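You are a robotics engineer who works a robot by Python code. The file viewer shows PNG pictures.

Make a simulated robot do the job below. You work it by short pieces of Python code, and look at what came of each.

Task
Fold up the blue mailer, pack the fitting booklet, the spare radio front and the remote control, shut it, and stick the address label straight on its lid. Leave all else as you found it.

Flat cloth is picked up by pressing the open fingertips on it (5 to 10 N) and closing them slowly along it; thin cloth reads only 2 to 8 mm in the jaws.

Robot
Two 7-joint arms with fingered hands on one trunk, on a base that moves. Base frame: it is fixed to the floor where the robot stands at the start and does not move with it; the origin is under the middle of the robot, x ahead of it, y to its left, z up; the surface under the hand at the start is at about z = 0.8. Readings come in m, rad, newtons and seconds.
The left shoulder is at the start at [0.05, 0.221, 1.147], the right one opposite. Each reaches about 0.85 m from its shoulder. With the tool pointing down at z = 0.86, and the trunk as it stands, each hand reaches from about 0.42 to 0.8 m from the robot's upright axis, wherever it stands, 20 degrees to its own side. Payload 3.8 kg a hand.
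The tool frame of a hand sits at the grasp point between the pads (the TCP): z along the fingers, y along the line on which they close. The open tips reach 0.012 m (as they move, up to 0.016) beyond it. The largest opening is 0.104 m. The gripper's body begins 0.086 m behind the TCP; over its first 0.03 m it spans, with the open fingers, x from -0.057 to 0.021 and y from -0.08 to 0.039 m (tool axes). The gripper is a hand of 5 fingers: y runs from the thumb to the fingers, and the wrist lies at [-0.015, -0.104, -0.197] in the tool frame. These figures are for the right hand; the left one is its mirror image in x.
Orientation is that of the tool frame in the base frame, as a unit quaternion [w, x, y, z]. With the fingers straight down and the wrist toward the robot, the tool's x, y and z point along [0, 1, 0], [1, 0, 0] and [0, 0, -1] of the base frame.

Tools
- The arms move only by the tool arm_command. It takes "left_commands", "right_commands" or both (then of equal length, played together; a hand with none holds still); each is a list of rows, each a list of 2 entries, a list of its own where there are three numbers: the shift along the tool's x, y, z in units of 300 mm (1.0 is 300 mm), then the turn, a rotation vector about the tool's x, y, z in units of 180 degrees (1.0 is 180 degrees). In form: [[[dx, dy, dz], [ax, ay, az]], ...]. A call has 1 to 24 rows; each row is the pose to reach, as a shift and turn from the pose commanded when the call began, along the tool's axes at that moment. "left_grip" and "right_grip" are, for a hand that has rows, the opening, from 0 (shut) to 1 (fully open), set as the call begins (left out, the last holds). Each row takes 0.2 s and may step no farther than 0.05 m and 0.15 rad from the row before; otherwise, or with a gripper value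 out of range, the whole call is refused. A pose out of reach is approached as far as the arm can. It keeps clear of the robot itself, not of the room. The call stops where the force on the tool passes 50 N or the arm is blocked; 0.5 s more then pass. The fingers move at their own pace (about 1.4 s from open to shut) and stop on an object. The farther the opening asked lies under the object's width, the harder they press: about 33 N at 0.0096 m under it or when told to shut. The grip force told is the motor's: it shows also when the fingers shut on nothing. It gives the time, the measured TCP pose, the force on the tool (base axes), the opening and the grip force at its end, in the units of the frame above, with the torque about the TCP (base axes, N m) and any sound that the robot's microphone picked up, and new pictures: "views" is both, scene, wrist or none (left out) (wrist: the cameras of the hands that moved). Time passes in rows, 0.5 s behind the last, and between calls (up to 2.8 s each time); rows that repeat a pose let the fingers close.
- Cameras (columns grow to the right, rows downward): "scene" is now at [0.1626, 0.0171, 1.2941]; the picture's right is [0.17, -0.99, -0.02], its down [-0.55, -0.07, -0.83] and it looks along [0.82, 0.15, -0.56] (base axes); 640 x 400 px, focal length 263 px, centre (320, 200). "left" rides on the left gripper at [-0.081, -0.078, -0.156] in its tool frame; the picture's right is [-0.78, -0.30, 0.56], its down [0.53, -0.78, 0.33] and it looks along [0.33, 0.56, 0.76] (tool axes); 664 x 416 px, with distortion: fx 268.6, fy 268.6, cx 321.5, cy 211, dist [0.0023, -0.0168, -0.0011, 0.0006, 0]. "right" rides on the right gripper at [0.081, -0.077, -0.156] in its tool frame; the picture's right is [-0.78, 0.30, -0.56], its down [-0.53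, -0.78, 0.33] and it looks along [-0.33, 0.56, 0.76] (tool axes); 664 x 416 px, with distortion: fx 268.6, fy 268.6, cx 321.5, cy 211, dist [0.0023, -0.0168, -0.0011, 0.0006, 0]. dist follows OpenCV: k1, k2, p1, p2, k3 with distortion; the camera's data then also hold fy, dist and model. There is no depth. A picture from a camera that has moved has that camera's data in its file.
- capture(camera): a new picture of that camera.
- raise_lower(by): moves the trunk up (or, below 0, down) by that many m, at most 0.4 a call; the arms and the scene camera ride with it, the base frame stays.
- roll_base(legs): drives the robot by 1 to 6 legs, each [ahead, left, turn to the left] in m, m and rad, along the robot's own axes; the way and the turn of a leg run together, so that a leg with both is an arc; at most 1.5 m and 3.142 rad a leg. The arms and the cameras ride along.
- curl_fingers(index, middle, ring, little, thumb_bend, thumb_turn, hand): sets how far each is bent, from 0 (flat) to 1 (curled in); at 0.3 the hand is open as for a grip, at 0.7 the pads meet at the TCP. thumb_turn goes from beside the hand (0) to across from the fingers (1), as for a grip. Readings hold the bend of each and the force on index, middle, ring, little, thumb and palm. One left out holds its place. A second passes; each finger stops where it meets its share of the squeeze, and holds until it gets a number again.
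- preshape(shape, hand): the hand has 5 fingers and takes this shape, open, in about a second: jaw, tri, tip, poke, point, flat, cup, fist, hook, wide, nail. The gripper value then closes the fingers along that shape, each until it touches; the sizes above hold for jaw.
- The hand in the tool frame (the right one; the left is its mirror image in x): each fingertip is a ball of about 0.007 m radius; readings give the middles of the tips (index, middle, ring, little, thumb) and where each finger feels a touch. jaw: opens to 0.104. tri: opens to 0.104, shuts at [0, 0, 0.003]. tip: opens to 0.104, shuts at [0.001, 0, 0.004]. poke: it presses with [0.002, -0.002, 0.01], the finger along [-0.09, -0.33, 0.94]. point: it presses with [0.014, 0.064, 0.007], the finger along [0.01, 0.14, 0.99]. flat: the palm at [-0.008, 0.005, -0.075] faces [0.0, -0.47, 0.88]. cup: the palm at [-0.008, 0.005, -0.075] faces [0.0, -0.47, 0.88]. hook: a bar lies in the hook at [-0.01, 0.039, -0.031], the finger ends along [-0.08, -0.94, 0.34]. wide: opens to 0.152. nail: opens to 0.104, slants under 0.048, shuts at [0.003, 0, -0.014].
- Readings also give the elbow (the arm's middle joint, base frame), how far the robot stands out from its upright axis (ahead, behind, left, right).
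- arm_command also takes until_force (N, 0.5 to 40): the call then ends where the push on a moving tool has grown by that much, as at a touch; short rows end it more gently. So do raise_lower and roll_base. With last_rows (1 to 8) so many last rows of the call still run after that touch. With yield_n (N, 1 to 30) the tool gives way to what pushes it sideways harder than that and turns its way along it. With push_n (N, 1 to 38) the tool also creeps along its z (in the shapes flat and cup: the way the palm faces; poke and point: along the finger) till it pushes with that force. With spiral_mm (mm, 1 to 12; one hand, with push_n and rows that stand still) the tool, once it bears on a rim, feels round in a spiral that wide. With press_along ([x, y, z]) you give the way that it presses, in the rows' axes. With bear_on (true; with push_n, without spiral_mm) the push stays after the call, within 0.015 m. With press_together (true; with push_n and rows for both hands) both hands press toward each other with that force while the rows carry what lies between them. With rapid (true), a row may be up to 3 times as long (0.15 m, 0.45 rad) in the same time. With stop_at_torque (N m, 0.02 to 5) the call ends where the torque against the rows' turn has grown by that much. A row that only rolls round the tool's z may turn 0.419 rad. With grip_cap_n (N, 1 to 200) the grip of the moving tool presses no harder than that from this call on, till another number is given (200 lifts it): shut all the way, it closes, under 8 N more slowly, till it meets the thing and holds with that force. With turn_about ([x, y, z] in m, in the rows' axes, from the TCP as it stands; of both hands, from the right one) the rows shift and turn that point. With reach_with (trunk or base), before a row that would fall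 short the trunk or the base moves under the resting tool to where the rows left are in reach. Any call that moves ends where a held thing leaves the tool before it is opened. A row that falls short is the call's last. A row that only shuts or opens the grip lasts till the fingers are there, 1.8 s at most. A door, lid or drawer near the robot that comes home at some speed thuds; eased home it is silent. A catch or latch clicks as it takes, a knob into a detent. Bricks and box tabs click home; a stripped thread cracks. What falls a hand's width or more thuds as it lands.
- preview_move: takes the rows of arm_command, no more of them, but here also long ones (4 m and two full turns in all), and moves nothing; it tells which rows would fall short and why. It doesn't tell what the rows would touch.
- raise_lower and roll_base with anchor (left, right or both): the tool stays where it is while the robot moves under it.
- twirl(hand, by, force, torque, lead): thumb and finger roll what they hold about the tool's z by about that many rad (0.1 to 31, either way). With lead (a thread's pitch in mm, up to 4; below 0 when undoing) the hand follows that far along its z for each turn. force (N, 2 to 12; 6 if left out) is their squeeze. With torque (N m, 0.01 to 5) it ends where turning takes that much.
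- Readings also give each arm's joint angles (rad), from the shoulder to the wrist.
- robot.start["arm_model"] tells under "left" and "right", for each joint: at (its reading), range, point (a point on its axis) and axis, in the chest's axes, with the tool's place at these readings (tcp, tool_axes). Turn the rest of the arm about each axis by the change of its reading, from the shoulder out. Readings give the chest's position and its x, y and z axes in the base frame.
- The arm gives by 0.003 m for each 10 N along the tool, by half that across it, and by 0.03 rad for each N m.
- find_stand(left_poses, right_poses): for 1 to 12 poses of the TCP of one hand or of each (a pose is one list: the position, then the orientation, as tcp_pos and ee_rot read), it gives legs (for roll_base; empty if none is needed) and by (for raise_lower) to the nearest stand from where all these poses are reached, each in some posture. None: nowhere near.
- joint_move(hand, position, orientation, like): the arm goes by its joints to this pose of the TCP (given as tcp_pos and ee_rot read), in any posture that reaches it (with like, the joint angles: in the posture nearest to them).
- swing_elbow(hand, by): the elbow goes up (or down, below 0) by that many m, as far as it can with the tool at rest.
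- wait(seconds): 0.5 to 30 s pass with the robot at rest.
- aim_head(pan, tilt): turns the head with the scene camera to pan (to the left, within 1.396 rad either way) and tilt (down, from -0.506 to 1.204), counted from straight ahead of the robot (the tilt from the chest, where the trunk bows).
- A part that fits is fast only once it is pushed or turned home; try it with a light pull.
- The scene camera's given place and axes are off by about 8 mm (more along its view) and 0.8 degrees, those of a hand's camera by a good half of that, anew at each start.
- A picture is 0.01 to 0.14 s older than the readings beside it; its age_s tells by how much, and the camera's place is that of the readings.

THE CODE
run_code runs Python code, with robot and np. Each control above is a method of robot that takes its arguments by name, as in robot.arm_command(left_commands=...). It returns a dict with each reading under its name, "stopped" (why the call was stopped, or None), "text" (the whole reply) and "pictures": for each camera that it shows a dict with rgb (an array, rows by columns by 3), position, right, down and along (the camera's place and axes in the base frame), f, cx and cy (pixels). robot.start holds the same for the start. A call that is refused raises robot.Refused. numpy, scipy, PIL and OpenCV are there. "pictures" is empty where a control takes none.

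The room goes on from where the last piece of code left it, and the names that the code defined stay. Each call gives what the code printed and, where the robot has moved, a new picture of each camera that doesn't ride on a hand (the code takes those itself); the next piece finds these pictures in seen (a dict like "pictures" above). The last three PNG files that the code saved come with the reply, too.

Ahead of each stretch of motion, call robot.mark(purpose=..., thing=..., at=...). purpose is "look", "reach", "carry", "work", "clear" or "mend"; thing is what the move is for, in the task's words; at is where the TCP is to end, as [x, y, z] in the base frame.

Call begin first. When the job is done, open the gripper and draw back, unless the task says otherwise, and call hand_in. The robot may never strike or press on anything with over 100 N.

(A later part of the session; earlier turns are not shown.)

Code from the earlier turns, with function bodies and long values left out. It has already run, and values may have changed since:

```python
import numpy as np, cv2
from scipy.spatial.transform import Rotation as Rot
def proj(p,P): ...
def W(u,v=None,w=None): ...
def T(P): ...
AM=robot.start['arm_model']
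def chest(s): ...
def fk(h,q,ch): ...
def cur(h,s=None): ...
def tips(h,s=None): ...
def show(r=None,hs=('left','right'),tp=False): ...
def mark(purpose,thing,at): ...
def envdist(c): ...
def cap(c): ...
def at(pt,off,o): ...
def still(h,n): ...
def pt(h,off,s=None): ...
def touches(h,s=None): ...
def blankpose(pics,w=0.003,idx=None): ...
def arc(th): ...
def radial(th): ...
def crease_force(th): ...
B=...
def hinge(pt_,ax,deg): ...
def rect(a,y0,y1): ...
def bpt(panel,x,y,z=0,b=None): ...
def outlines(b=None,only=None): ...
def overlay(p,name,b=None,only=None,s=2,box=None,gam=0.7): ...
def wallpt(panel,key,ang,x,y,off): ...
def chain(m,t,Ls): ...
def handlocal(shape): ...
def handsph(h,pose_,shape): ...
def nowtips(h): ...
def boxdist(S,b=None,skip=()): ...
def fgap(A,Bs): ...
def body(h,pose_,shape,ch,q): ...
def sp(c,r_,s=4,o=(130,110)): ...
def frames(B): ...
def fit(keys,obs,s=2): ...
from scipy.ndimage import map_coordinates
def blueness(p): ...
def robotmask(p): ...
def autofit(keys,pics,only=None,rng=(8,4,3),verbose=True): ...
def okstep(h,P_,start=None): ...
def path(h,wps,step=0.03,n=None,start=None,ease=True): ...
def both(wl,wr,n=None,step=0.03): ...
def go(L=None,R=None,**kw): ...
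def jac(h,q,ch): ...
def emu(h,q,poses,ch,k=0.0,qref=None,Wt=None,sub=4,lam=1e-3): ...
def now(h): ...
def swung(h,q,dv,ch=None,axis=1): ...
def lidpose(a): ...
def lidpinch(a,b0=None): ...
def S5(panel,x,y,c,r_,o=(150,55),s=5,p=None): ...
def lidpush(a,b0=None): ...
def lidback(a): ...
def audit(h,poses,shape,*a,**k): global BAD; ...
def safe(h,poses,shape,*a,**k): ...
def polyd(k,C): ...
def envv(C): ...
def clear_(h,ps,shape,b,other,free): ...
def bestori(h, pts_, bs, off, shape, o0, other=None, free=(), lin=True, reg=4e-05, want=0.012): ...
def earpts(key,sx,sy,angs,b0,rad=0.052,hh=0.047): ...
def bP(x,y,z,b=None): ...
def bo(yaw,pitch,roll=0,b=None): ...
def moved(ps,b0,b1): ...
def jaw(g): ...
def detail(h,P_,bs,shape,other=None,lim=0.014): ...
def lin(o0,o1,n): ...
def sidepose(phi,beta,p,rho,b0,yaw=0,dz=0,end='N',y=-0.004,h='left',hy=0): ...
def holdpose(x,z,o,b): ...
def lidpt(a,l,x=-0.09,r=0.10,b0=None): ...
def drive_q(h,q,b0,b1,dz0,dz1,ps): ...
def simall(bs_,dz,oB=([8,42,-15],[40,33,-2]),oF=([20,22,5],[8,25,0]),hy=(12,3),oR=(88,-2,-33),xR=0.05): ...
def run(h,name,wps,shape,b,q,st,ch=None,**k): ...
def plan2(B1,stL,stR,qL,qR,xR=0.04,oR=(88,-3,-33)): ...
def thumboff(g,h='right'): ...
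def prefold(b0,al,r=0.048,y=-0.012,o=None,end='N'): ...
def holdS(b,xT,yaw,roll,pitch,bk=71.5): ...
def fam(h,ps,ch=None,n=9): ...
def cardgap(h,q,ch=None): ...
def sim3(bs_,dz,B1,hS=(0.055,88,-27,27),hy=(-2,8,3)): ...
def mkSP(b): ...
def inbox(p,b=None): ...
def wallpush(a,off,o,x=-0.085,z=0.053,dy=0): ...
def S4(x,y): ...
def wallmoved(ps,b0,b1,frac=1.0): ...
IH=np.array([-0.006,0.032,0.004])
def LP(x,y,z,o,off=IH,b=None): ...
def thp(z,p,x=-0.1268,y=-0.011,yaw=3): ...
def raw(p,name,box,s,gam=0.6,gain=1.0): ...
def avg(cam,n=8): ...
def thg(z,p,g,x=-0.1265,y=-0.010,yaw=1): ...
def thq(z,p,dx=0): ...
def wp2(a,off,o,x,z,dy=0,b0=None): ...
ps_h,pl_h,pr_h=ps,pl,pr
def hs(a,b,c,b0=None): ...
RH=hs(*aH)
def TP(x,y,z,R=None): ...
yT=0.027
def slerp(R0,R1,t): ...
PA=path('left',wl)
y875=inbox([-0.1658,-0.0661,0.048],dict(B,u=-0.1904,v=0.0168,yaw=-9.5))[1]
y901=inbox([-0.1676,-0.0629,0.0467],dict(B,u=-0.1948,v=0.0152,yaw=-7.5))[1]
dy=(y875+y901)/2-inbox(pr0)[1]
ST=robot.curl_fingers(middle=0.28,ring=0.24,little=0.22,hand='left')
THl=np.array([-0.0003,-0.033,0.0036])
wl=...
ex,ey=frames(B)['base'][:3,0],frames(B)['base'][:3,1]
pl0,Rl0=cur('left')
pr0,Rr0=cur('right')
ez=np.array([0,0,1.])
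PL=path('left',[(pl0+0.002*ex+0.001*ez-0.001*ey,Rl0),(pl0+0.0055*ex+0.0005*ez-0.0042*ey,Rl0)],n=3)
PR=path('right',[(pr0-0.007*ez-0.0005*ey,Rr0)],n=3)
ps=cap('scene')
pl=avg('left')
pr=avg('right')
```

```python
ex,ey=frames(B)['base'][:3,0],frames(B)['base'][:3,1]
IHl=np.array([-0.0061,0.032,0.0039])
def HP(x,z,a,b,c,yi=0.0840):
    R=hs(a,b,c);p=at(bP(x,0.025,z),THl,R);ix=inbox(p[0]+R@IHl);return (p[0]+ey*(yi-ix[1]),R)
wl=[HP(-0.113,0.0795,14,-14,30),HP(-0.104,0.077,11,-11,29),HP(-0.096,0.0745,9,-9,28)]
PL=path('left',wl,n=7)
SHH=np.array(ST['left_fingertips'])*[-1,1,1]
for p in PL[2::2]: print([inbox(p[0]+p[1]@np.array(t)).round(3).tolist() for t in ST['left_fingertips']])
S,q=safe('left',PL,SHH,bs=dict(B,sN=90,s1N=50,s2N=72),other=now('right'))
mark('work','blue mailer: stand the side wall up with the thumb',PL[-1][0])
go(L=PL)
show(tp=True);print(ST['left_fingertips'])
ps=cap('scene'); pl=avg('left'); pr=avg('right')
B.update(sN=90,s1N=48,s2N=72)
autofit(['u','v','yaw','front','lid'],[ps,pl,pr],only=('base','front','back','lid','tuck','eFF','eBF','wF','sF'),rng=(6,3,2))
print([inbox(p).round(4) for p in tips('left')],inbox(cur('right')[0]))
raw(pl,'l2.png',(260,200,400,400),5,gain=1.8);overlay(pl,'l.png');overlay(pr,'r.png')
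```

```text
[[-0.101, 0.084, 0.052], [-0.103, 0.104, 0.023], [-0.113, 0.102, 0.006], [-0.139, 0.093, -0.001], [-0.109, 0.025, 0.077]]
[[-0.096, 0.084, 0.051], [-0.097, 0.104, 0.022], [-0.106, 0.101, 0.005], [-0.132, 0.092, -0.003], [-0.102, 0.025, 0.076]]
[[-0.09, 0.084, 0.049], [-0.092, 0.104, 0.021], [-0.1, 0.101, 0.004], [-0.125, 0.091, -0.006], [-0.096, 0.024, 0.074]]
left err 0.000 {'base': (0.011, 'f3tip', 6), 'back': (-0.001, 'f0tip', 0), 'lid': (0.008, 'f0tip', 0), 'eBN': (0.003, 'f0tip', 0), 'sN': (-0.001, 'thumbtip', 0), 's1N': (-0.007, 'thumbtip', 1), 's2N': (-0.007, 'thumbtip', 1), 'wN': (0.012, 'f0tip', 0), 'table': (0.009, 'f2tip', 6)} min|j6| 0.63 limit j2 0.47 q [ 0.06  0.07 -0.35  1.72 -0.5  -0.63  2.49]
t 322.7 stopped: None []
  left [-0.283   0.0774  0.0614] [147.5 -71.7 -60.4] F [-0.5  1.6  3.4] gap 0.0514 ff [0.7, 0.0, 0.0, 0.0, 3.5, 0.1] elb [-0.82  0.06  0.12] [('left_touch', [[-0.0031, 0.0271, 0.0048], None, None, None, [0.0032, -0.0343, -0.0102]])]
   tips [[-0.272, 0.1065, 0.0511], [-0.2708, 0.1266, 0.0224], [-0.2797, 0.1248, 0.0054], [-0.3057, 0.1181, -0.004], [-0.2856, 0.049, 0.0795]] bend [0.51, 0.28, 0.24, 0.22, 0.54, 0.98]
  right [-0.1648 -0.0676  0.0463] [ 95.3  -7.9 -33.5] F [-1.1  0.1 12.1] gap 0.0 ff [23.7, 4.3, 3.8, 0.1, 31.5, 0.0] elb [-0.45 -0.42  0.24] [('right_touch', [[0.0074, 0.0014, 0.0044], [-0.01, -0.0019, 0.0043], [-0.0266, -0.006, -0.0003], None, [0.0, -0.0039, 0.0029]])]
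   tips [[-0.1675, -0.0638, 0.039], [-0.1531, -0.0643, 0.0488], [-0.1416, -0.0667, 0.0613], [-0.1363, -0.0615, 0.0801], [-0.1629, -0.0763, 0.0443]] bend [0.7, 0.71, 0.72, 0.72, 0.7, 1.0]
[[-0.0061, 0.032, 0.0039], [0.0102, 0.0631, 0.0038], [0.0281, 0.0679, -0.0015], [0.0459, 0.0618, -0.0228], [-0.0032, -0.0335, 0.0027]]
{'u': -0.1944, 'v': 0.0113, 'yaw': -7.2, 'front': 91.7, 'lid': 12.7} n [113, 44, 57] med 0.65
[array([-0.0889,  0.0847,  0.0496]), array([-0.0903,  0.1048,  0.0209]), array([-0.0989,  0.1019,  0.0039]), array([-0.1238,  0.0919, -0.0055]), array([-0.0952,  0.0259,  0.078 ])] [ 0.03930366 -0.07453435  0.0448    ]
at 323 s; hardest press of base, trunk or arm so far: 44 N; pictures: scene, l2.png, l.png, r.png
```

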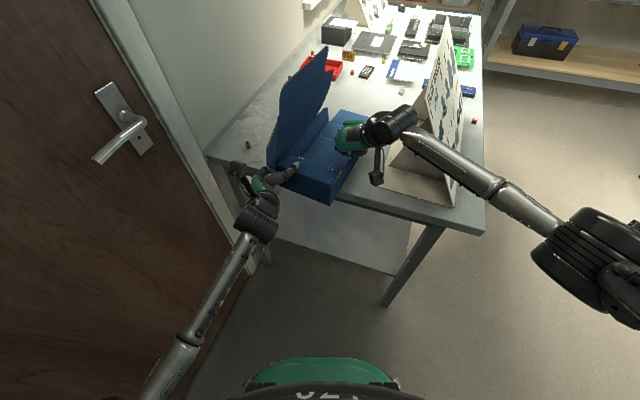

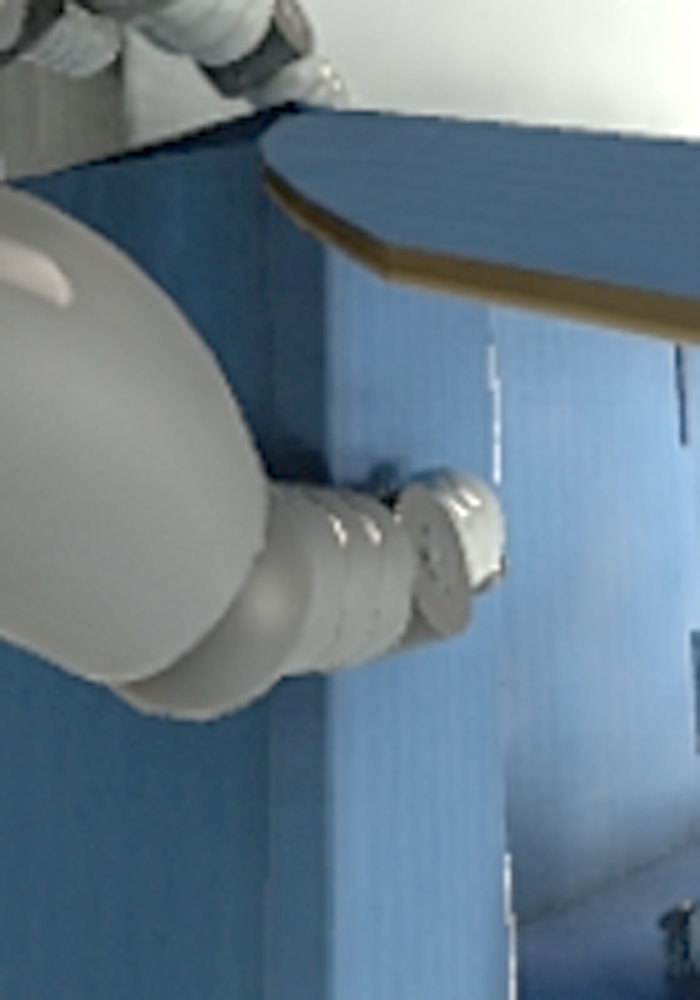

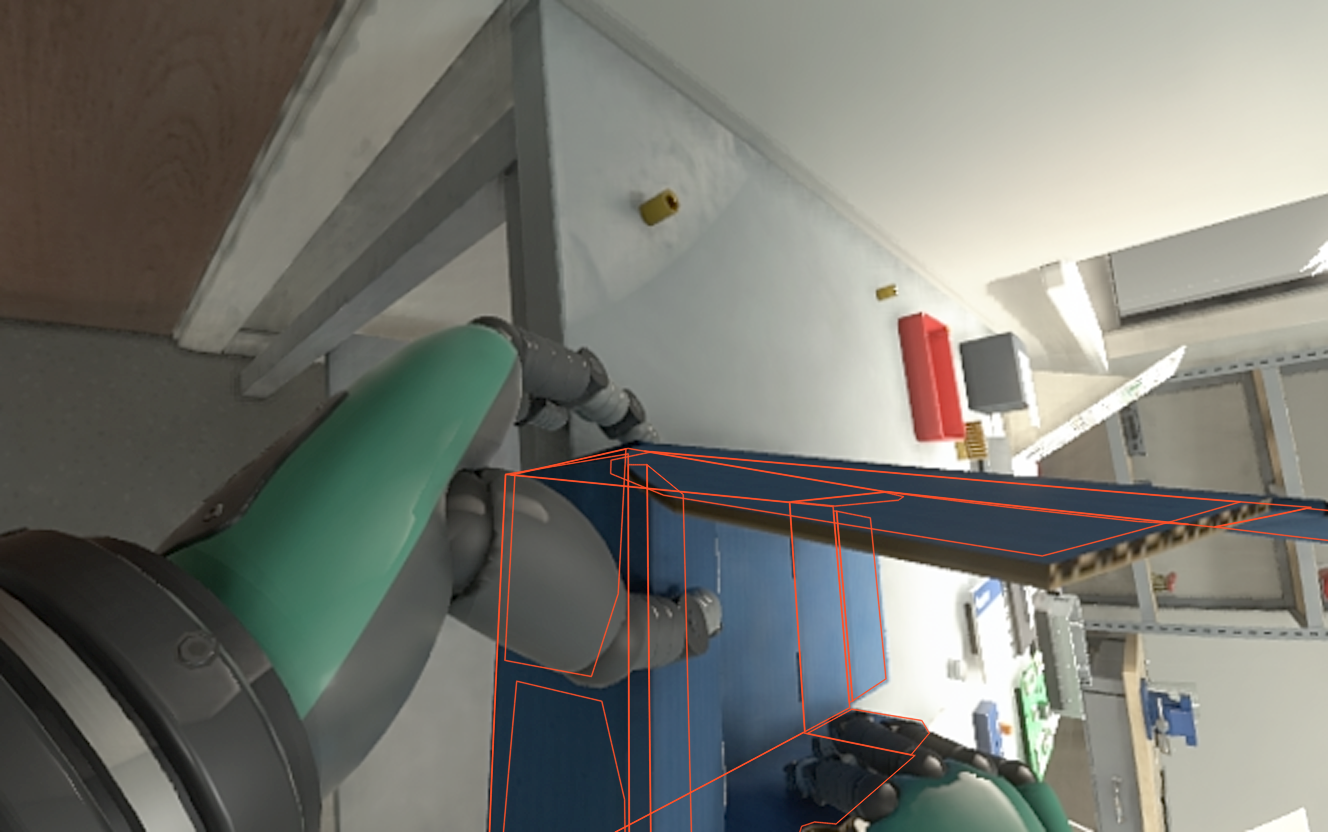

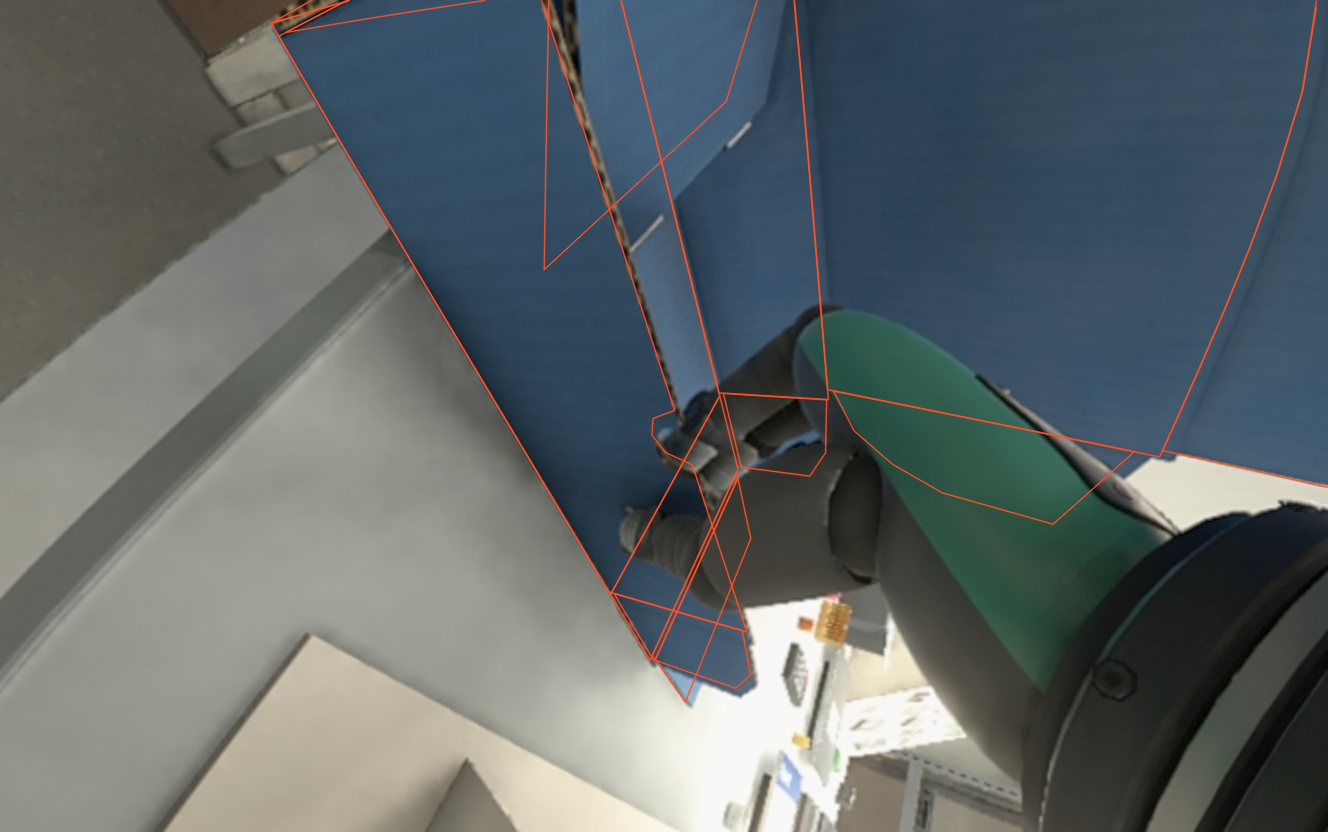

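```python
def spinecol(p):
    out=[]
    for pan,x in (('sN',-0.175),('s1N',-0.191),('base',0.0)):
        c=[]
        for y in np.linspace(-0.045,-0.005,9):
            uv=proj(p,W(bpt(pan,x if pan!='base' else 0.02,y if pan!='base' else y+0.05,-0.0015 if pan!='base' else 0.0015)))[0]
            if 0<=uv[0]<663 and 0<=uv[1]<415: c.append(p['rgb'][int(round(uv[1])),int(round(uv[0]))])
        out.append(np.mean(c,0).round() if c else None)
    return out
print(spinecol(pl))
pl0,Rl0=cur('left');pr0,Rr0=cur('right')
PL=path('left',[(pl0+0.0025*ex-0.014*ez-0.0005*ey,Rl0)],n=5)
PR=path('right',[(pr0-0.002*ey-0.001*ez,Rr0)],n=2)
mark('work','blue mailer: press the spine flat',PL[-1][0])
go(L=PL,R=PR)
show(tp=True);print(ST['left_fingertips'])
ps=cap('scene'); pl=avg('left'); pr=avg('right')
B.update(sN=90,s1N=65,s2N=70,front=89.5)
print(spinecol(pl))
print([inbox(p).round(4) for p in tips('left')],inbox(cur('right')[0]))
raw(pl,'l2.png',(260,200,400,400),5,gain=1.8);overlay(pl,'l.png');overlay(pr,'r.png')
```

```text
[array([10., 22., 34.]), array([14., 26., 38.]), array([55., 69., 81.])]
t 324.0 stopped: None []
  left [-0.282   0.0761  0.0542] [148.  -72.6 -60.4] F [-4.9  3.6 14.2] gap 0.0555 ff [0.5, 0.0, 0.1, 0.0, 14.7, 0.1] elb [-0.82  0.05  0.12] [('left_touch', [[-0.0044, 0.026, 0.0046], None, None, None, [-0.0036, -0.041, -0.0155]])]
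   tips [[-0.2707, 0.1051, 0.0439], [-0.2693, 0.1251, 0.015], [-0.2781, 0.1233, -0.002], [-0.3041, 0.1167, -0.0115], [-0.2836, 0.0469, 0.0806]] bend [0.51, 0.28, 0.24, 0.22, 0.54, 0.94]
  right [-0.1648 -0.0684  0.0462] [ 95.3  -7.8 -33.8] F [ 2.8  1.7 13.6] gap 0.0 ff [26.1, 4.4, 2.4, 0.0, 30.7, 0.0] elb [-0.45 -0.42  0.24] [('right_touch', [[0.0071, 0.0014, 0.0038], [-0.0096, -0.0018, 0.0037], [-0.0273, -0.0065, -0.0003], None, [-0.0009, -0.0041, 0.0022]])]
   tips [[-0.1675, -0.0646, 0.0389], [-0.1537, -0.065, 0.0479], [-0.1417, -0.0675, 0.0613], [-0.1364, -0.0624, 0.0801], [-0.1629, -0.0771, 0.0442]] bend [0.7, 0.71, 0.72, 0.72, 0.7, 1.0]
[[-0.0061, 0.032, 0.0039], [0.0102, 0.0631, 0.0038], [0.0281, 0.0679, -0.0015], [0.0459, 0.0618, -0.0228], [-0.0103, -0.0379, 0.0029]]
[array([ 9., 20., 31.]), array([15., 28., 41.]), array([49., 59., 69.])]
[array([-0.0875,  0.0835,  0.0424]), array([-0.0886,  0.1035,  0.0135]), array([-0.0971,  0.1006, -0.0035]), array([-0.122 ,  0.0907, -0.013 ]), array([-0.093 ,  0.0241,  0.0791])] [ 0.03942204 -0.07533184  0.0447    ]
at 324 s; hardest press of base, trunk or arm so far: 44 N; pictures: scene, l2.png, l.png, r.png
```

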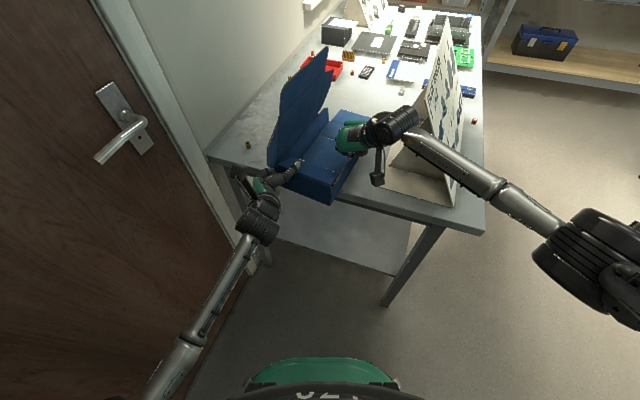

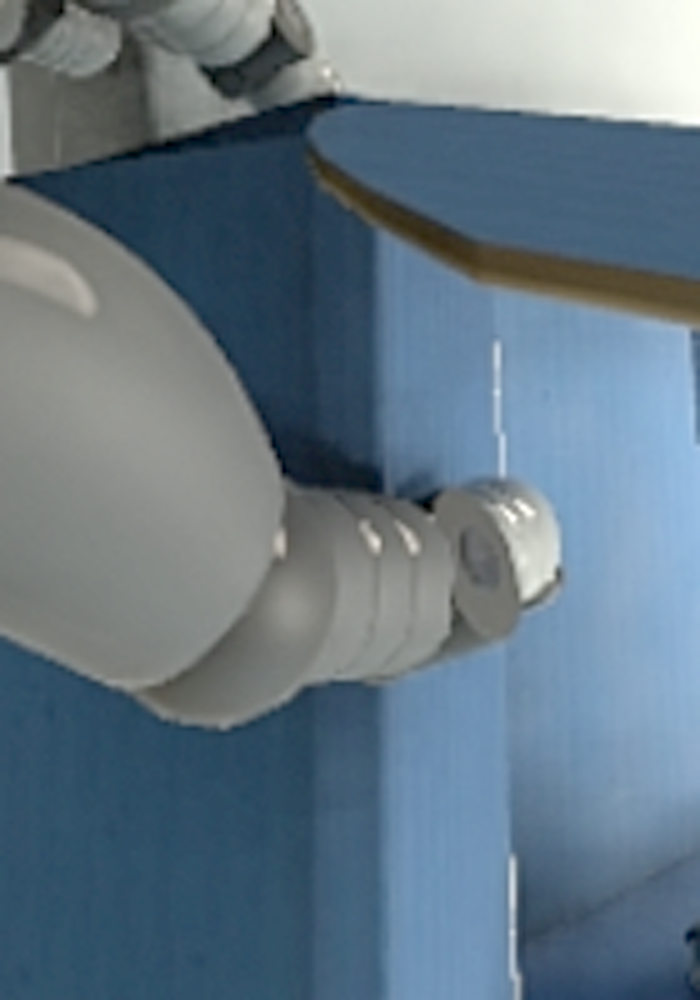

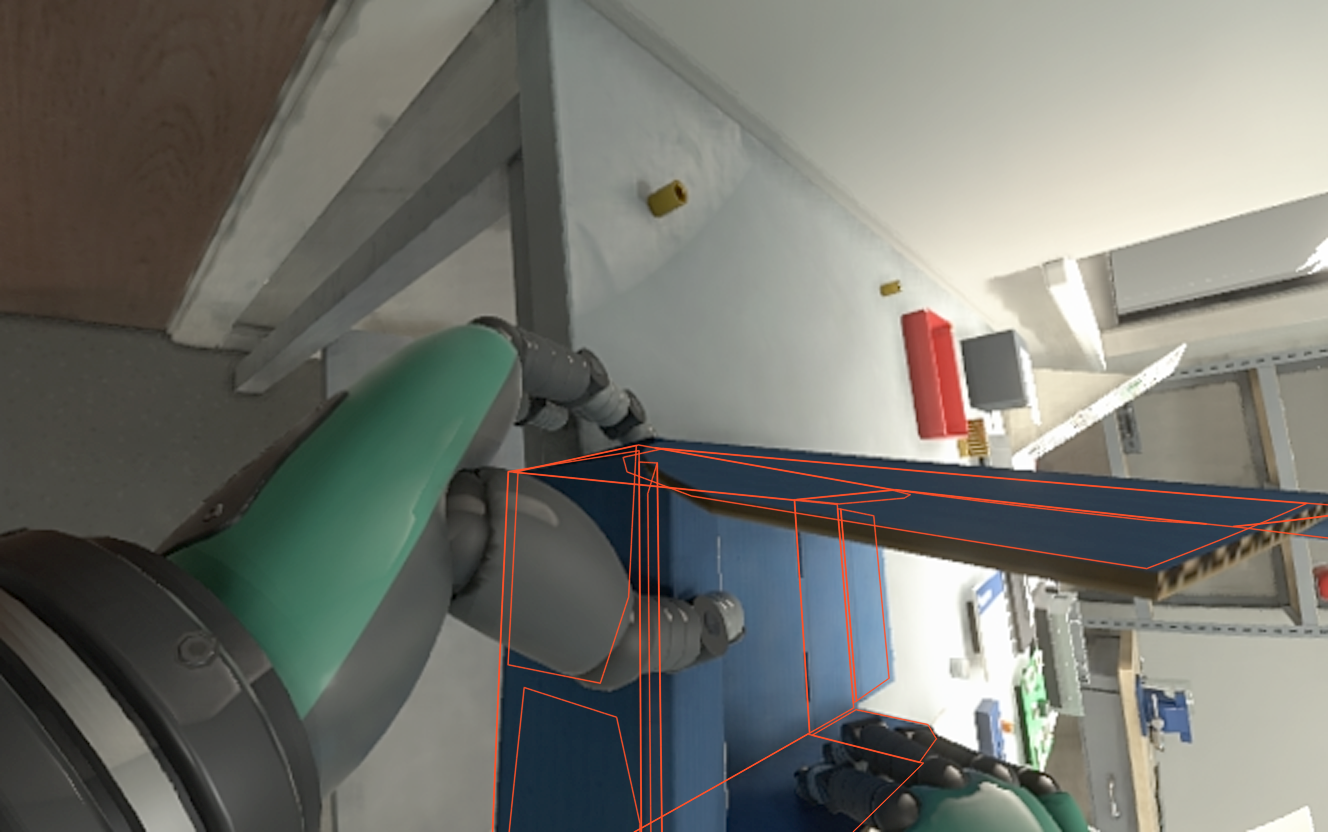

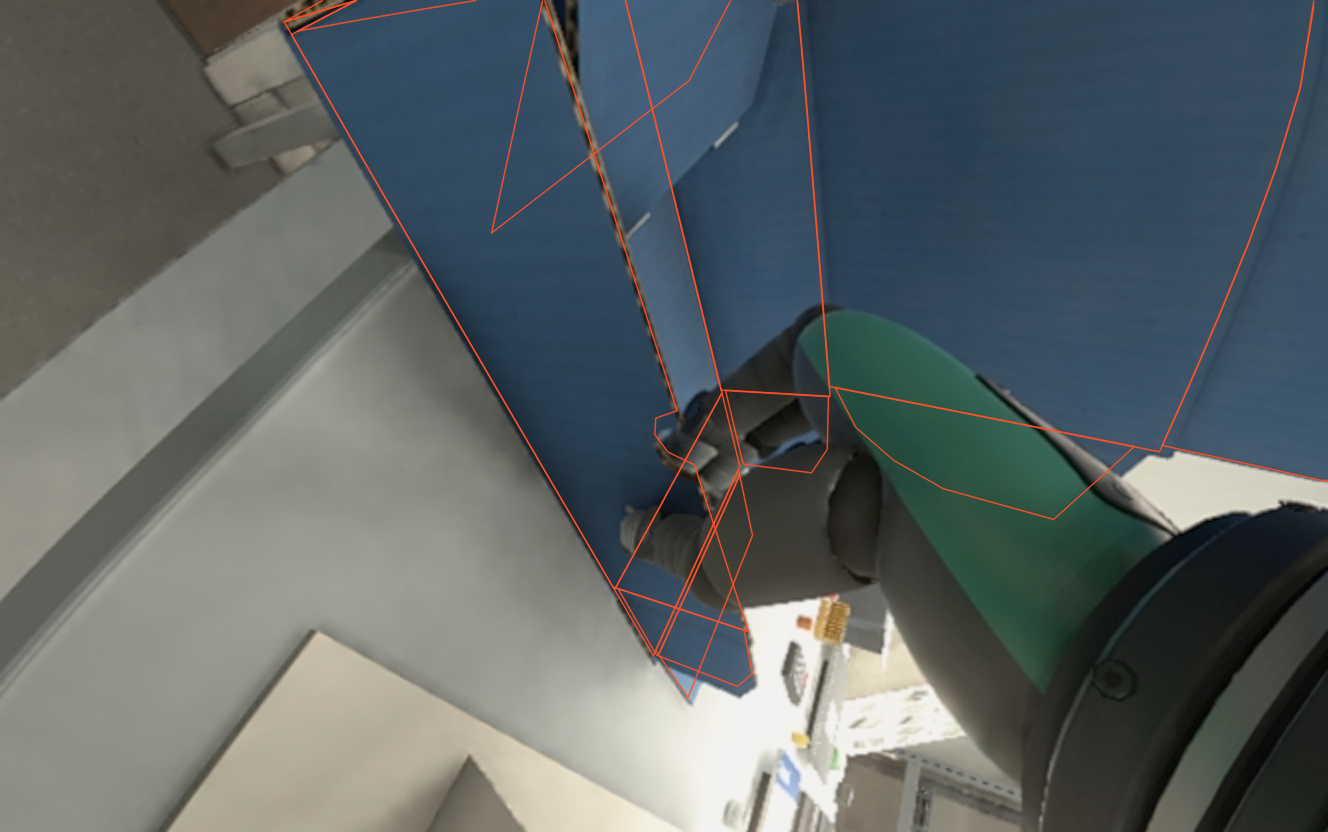

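```python
def rotabout(ps,pt_,axis,deg):
    R=Rot.from_rotvec(np.array(axis)*np.radians(deg)).as_matrix();return (pt_+R@(ps[0]-pt_),R@ps[1])
def tabfit(pr):
    im=pr['rgb'].astype(float);return im
pl0,Rl0=cur('left');print('contact',inbox(pl0+Rl0@np.array(ST['left_touch'][4])).round(4))
pl_a,pr_a=pl,pr
e=rotabout(cur('left'),tips('left')[0],ex,9.0)
print(inbox(e[0]+e[1]@THl)-inbox(pl0+Rl0@THl))
e=(e[0]-0.001*ey,e[1])
PL=path('left',[e],n=4)
mark('work','blue mailer: press the spine flat',PL[-1][0])
go(L=PL+[PL[-1]]*5)
show(tp=True);print(ST['left_fingertips'])
ps=cap('scene'); pl=avg('left'); pr=avg('right')
B.update(sN=91,s1N=45,s2N=72)
print(spinecol(pl))
pl0,Rl0=cur('left');print('contact',inbox(pl0+Rl0@np.array(ST['left_touch'][4])).round(4))
print([inbox(p).round(4) for p in tips('left')],inbox(cur('right')[0]))
raw(pl,'l2.png',(260,200,400,400),5,gain=1.8);overlay(pl,'l.png');overlay(pr,'r.png')
```

```text
contact [-0.1126  0.0214  0.0774]
[ 7.50459358e-06 -3.27450735e-03 -9.64692350e-03]
t 325.3 stopped: stopped in row 5 (left hand): the held thing left the tool; the commanded pose is now the measured one []
  left [-0.2808  0.075   0.0579] [143.  -67.2 -65.1] F [-1.9  2.5 10.3] gap 0.0532 ff [0.1, 0.1, 0.1, 0.0, 11.1, 0.0] elb [-0.82  0.04  0.12] [('left_touch', [None, None, None, None, [-0.0028, -0.0401, -0.0173]])]
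  right [-0.1649 -0.0681  0.0478] [ 95.1  -7.6 -33.9] F [0.8 1.9 5.1] gap 0.0 ff [24.5, 3.8, 2.7, 0.0, 29.8, 0.0] elb [-0.45 -0.42  0.24] [('right_touch', [[0.007, 0.0006, 0.0037], [-0.0096, -0.0016, 0.0039], [-0.0268, -0.0057, 0.0004], None, [-0.0003, -0.0038, 0.0029]])]
Traceback (most recent call last):
  File "code188", line 12, in <module>
    go(L=PL+[PL[-1]]*5)
    ~~^^^^^^^^^^^^^^^^^
  File "code61", line 6, in go
    if r['stopped'] and not ('until_force' in kw and 'as much as was asked' in r['stopped']): show();raise RuntimeError(r['stopped'])
                                                                                                     ^^^^^^^^^^^^^^^^^^^^^^^^^^^^^^^^
RuntimeError: stopped in row 5 (left hand): the held thing left the tool; the commanded pose is now the measured one
at 325 s; hardest press of base, trunk or arm so far: 44 N; pictures: scene
```

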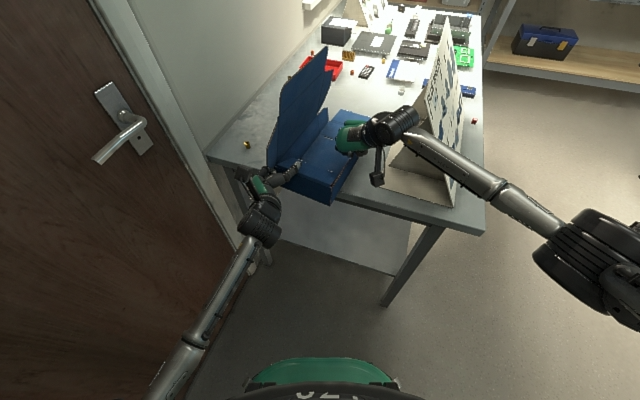

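```python
show(tp=True);print(ST['left_fingertips'])
ps=cap('scene'); pl=avg('left'); pr=avg('right')
B.update(sN=91,s1N=45,s2N=72)
autofit(['u','v','yaw','front','lid'],[ps,pl,pr],only=('base','front','back','lid','tuck','eFF','eBF','wF','sF'),rng=(4,3,2))
print(spinecol(pl))
pl0,Rl0=cur('left');print('contact',inbox(pl0+Rl0@np.array(ST['left_touch'][4])).round(4))
print([inbox(p).round(4) for p in tips('left')],inbox(cur('right')[0]))
raw(pl,'l2.png',(260,200,400,400),5,gain=1.8);overlay(pl,'l.png');overlay(pr,'r.png')
```

```text
t 325.3 stopped: stopped in row 5 (left hand): the held thing left the tool; the commanded pose is now the measured one []
  left [-0.2808  0.075   0.0579] [143.  -67.2 -65.1] F [-1.9  2.5 10.3] gap 0.0532 ff [0.1, 0.1, 0.1, 0.0, 11.1, 0.0] elb [-0.82  0.04  0.12] [('left_touch', [None, None, None, None, [-0.0028, -0.0401, -0.0173]])]
   tips [[-0.2693, 0.1048, 0.0504], [-0.2675, 0.1274, 0.0235], [-0.2761, 0.1271, 0.0063], [-0.302, 0.1215, -0.004], [-0.2819, 0.0442, 0.0803]] bend [0.51, 0.28, 0.24, 0.22, 0.55, 0.94]
  right [-0.1649 -0.0681  0.0478] [ 95.1  -7.6 -33.9] F [0.8 1.9 5.1] gap 0.0 ff [24.5, 3.8, 2.7, 0.0, 29.8, 0.0] elb [-0.45 -0.42  0.24] [('right_touch', [[0.007, 0.0006, 0.0037], [-0.0096, -0.0016, 0.0039], [-0.0268, -0.0057, 0.0004], None, [-0.0003, -0.0038, 0.0029]])]
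   tips [[-0.1675, -0.0642, 0.0405], [-0.1535, -0.064, 0.0496], [-0.1417, -0.0673, 0.0629], [-0.1365, -0.0622, 0.0817], [-0.1642, -0.0767, 0.046]] bend [0.7, 0.71, 0.72, 0.72, 0.7, 1.0]
[[-0.0061, 0.032, 0.0039], [0.0102, 0.0631, 0.0038], [0.0281, 0.0679, -0.0015], [0.0459, 0.0618, -0.0228], [-0.0097, -0.0366, 0.0037]]
{'u': -0.1945, 'v': 0.0111, 'yaw': -6.9, 'front': 90.4, 'lid': 12.8} n [118, 58, 62] med 0.51
[array([10., 22., 34.]), array([17., 31., 45.]), array([59., 69., 77.])]
contact [-0.1129  0.0201  0.0773]
[array([-0.0855,  0.0841,  0.0489]), array([-0.0865,  0.1067,  0.022 ]), array([-0.095 ,  0.1054,  0.0048]), array([-0.12  ,  0.0967, -0.0055]), array([-0.0907,  0.0225,  0.0788])] [ 0.03888712 -0.07504878  0.0463    ]
at 325 s; hardest press of base, trunk or arm so far: 44 N; pictures: l2.png, l.png, r.png
```

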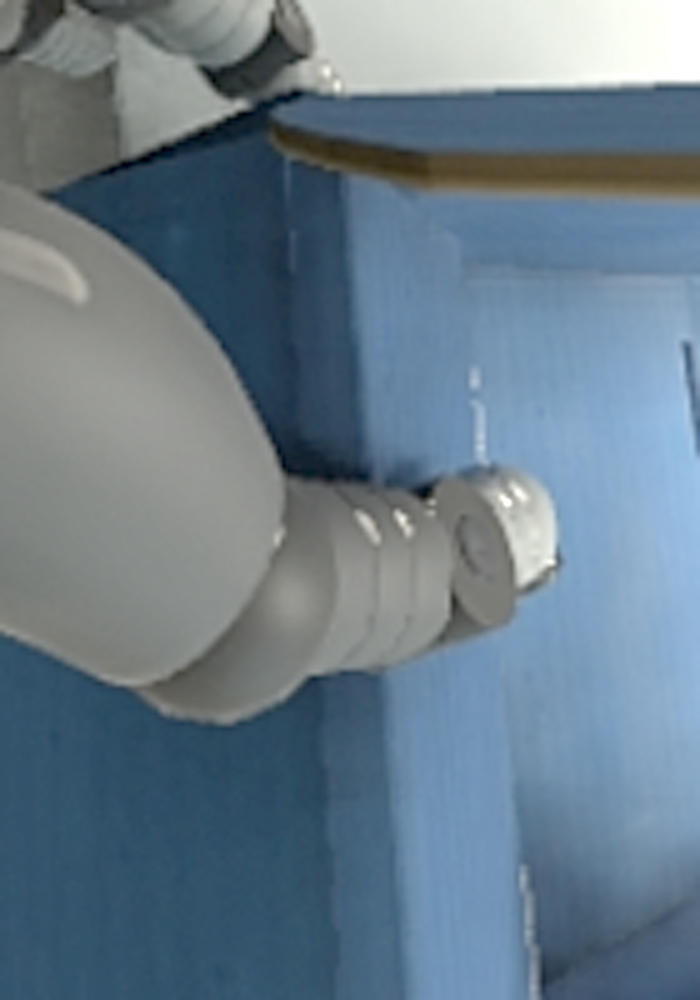

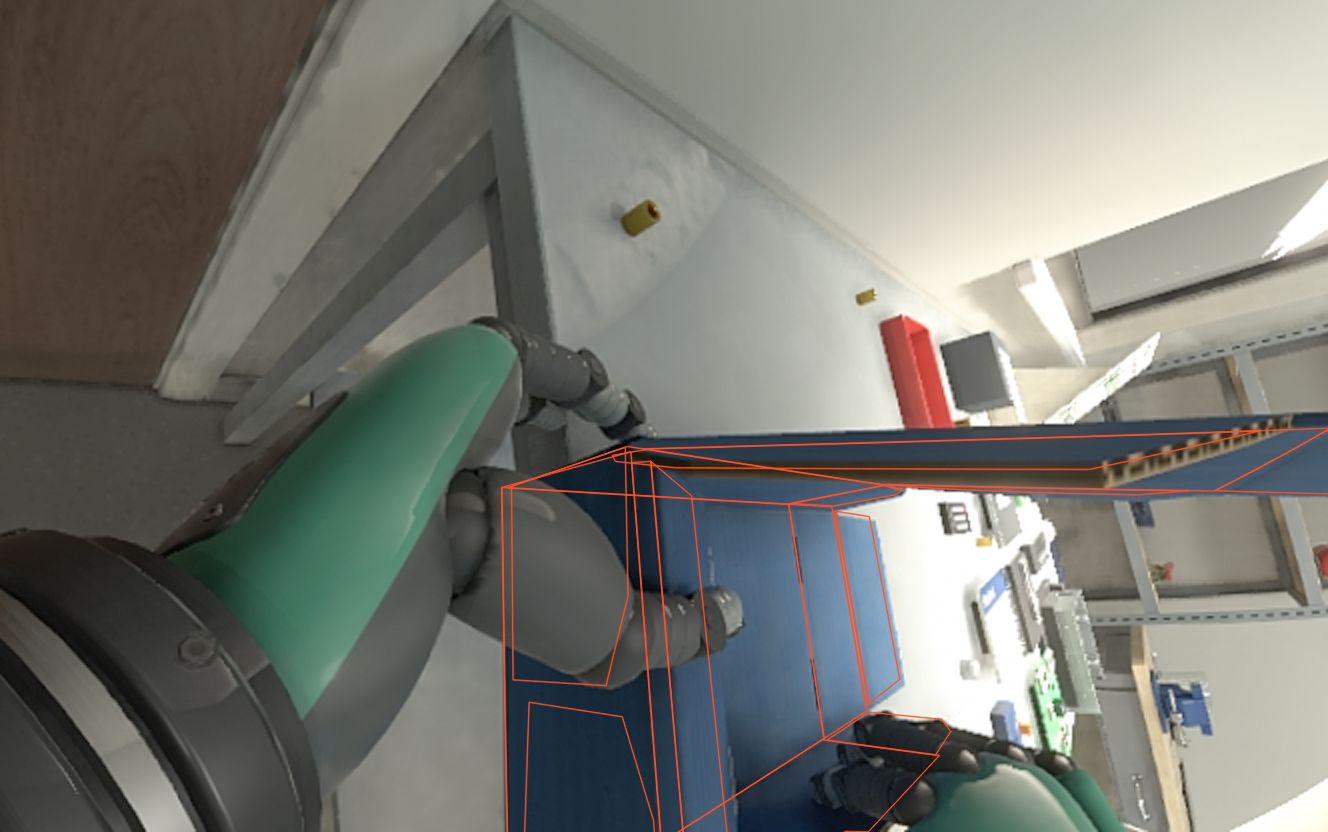

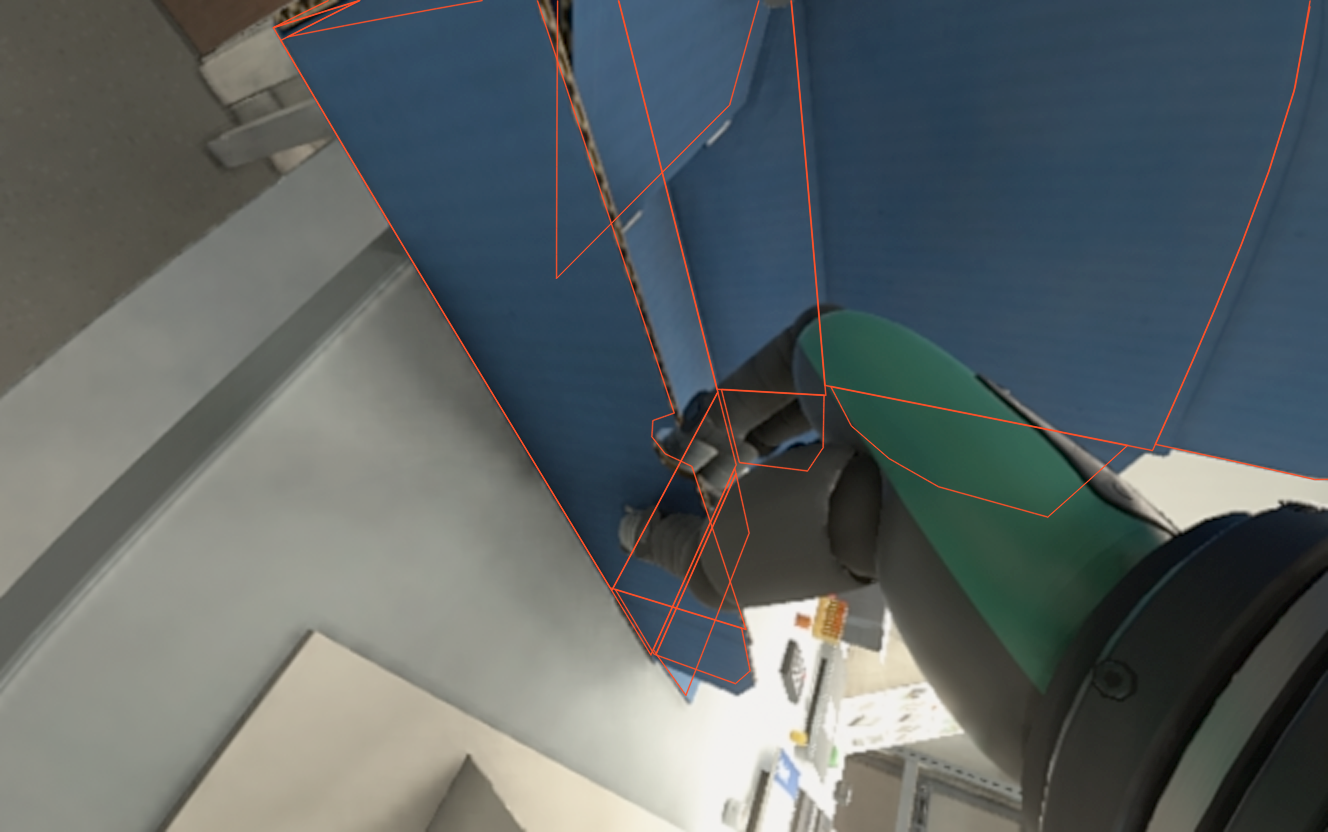

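```python
def prof(p,b,ys,ch=1):
    out=[]
    for y in ys:
        a=proj(p,W(bP(-0.1185,y,0.055,b)))[0];c=proj(p,W(bP(-0.095,y,0.085,b)))[0]
        d=(c-a)/np.linalg.norm(c-a);t=np.arange(0,70,1.0)
        q=a+t[:,None]*d;v=map_coordinates(p['rgb'][...,ch].astype(float),[q[:,1],q[:,0]],order=1)
        j=np.argmax(np.diff(v));out.append(np.interp(np.arange(-25,12)+j,np.arange(len(v)),v))
    return np.mean(out,0).round(1)
np.set_printoptions(linewidth=200)
print(prof(pl_a,B,np.linspace(-0.03,-0.005,12)))
print(prof(pl,B,np.linspace(-0.03,-0.005,12)))
print(prof(pl_h,dict(B,u=-0.215),np.linspace(-0.03,0.02,12)))
raw(ps,'s.png',(290,160,350,212),16,gain=1.8)
ps8=avg('scene',16);raw(ps8,'s.png',(300,165,350,212),20,gain=2.0)
```

```text
[31.9 36.3 39.7 40.7 41.5 42.1 42.  41.6 41.7 41.8 42.  43.2 44.2 44.5 45.5 45.8 46.1 46.4 46.6 46.6 45.9 45.3 44.6 44.2 44.4 47.7 67.7 38.5 32.2 34.5 35.8 36.  35.8 35.7 35.9 36.  36.1]
[26.9 29.7 32.7 34.9 35.8 36.4 36.9 36.7 36.4 36.5 36.4 36.6 38.7 40.2 41.  41.4 41.8 42.1 42.6 42.9 43.2 42.1 41.3 39.8 38.8 39.4 49.1 48.3 40.9 40.7 42.2 43.1 42.8 42.9 43.4 43.5 43.5]
[19.4 19.8 19.9 19.5 18.9 18.7 18.3 18.  17.8 17.8 18.8 20.2 21.  21.5 21.9 22.4 22.6 22.8 22.8 22.7 22.4 22.4 22.4 22.8 25.3 32.7 44.  50.3 51.2 51.5 52.1 53.3 54.4 55.6 56.2 56.  55.3]
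at 325 s; hardest press of base, trunk or arm so far: 44 N; pictures: s.png
```

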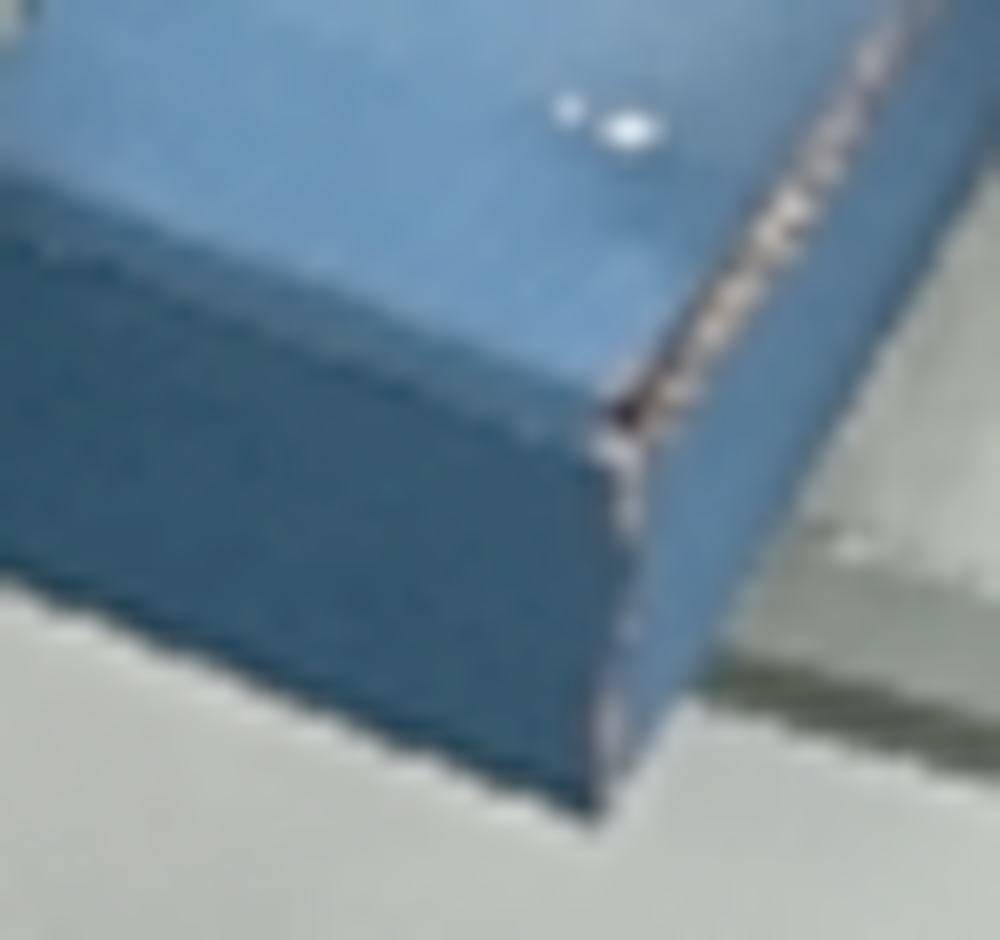

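```python
ex,ey=frames(B)['base'][:3,0],frames(B)['base'][:3,1]
g1=0.28;J1=jaw(g1);print(J1.round(4))
TH1=np.array([0.0005,-0.0228,0.003]);IX1=np.array([-0.006,0.0215,0.004])
Bu=dict(B,sN=90,s1N=55,s2N=55,back=88,lid=12.8,wN=14)
def KP(y,z,R,x=-0.1255): return at(bP(x,y,z),TH1,R)
def keys(K):
    out=[]
    for y,z,R in K: out.append(KP(y,z,R))
    return out
qL=np.array(ST['left_joint angles']);ch=chest(ST)
def test(K,q0,start,verbose=True):
    P_=path('left',keys(K),start=start);Q=np.array(emu('left',q0,P_,ch));lo,hi=np.array(AM['left']['range']).T
    err=max(np.linalg.norm(T(fk('left',q,ch)[0])-p[0]) for q,p in zip(Q,P_))
    w={}
    for i,p in enumerate(P_):
        S=[s for s in handsph('left',p,J1) if s[2]!='thumbtip']
        for k,v in boxdist(S,Bu).items():
            if k not in w or v[0]<w[k][0]: w[k]=v+(i,)
        t=min(envdist(c_)['table']-r for c_,r,n in S)
        if 'tab' not in w or t<w['tab'][0]: w['tab']=(round(t,3),i)
    m=np.minimum(Q-lo,hi-Q).min(0)
    print(len(P_),'err %.3f'%err,'lim j%d %.2f'%(m.argmin()+1,m.min()),'step %.2f'%abs(np.diff(Q,axis=0)).max(),'minj6 %.2f'%abs(Q[:,5]).min(),'elbv',np.round([f([T(fk('left',q,ch)[2][3])[1] for q in Q]) for f in (min,max)],2),{k:v for k,v in w.items() if v[0]<0.008})
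    return P_,Q
R0h=hs(15,-25,8);p0=KP(0.04,0.06,R0h);print('idx',inbox(p0[0]+R0h@IX1).round(4))
P0=path('left',[(p0[0]-0.02*ex,R0h),p0]);q0=emu('left',qL,P0,ch)[-1];print(q0.round(2))
print({k:v for k,v in boxdist(handsph('left',p0,J1),Bu).items() if v[0]<0.01})
for K in [[(0.04,0.06,hs(15,5,0)),(0.015,0.06,hs(10,8,-35)),(-0.008,0.06,bo(3,72,0)),(-0.01,0.06,bo(1,40,0))],
          [(0.04,0.06,hs(20,3,-10)),(0.012,0.06,hs(20,0,-45)),(-0.008,0.06,bo(3,62,-5)),(-0.01,0.06,bo(1,35,0))],
          [(0.04,0.06,hs(15,2,-12)),(0.01,0.062,hs(25,-5,-50)),(-0.01,0.062,bo(3,55,-8)),(-0.01,0.06,bo(1,30,0))]]:
    P_,Q=test(K,q0,p0)
```

```text
[[ 0.006   0.0219  0.0037]
 [-0.011   0.0219  0.004 ]
 [-0.0273  0.0222  0.    ]
 [-0.0423  0.0232 -0.014 ]
 [ 0.     -0.0229  0.0027]]
idx [-0.1056  0.0801  0.06  ]
[ 0.13  0.48 -0.51  1.74 -0.38 -0.4   2.39]
{'back': (-0.005, 'f0tip'), 'lid': (0.001, 'f0tip'), 'eBN': (-0.003, 'f1tip'), 'sN': (-0.002, 'f2tip'), 's1N': (0.004, 'thumbtip'), 's2N': (0.006, 'f0tip'), 'wN': (0.004, 'f0tip')}
28 err 0.000 lim j7 0.06 step 0.28 minj6 0.05 elbv [-0.04  0.14] {'back': (-0.004, 'f0tip', 0), 'lid': (0.001, 'f0tip', 0), 'eBN': (-0.004, 'f1tip', 0), 'sN': (-0.001, 'f1tip', 0), 's1N': (0.003, 'f0tip', 7), 's2N': (0.007, 'f0tip', 0), 'wN': (-0.008, 'f0', 10)}
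24 err 0.000 lim j7 0.35 step 0.69 minj6 0.07 elbv [0.03 0.23] {'back': (-0.004, 'f0tip', 0), 'lid': (-0.0, 'f0tip', 0), 'eBN': (-0.003, 'f1tip', 0), 'sN': (-0.004, 'f1tip', 8), 's1N': (-0.004, 'f1tip', 8), 's2N': (-0.001, 'f1tip', 9), 'wN': (-0.01, 'f0', 10)}
24 err 0.000 lim j5 0.01 step 0.35 minj6 0.05 elbv [-0.08  0.13] {'back': (-0.004, 'f0tip', 0), 'lid': (-0.001, 'f0tip', 0), 'eBN': (-0.003, 'f1tip', 0), 'sN': (-0.005, 'f1tip', 8), 's1N': (-0.004, 'f1tip', 8), 's2N': (-0.003, 'f1tip', 9), 'wN': (-0.01, 'f0', 11)}
at 325 s; hardest press of base, trunk or arm so far: 44 N; pictures: none, as the robot has not moved
```

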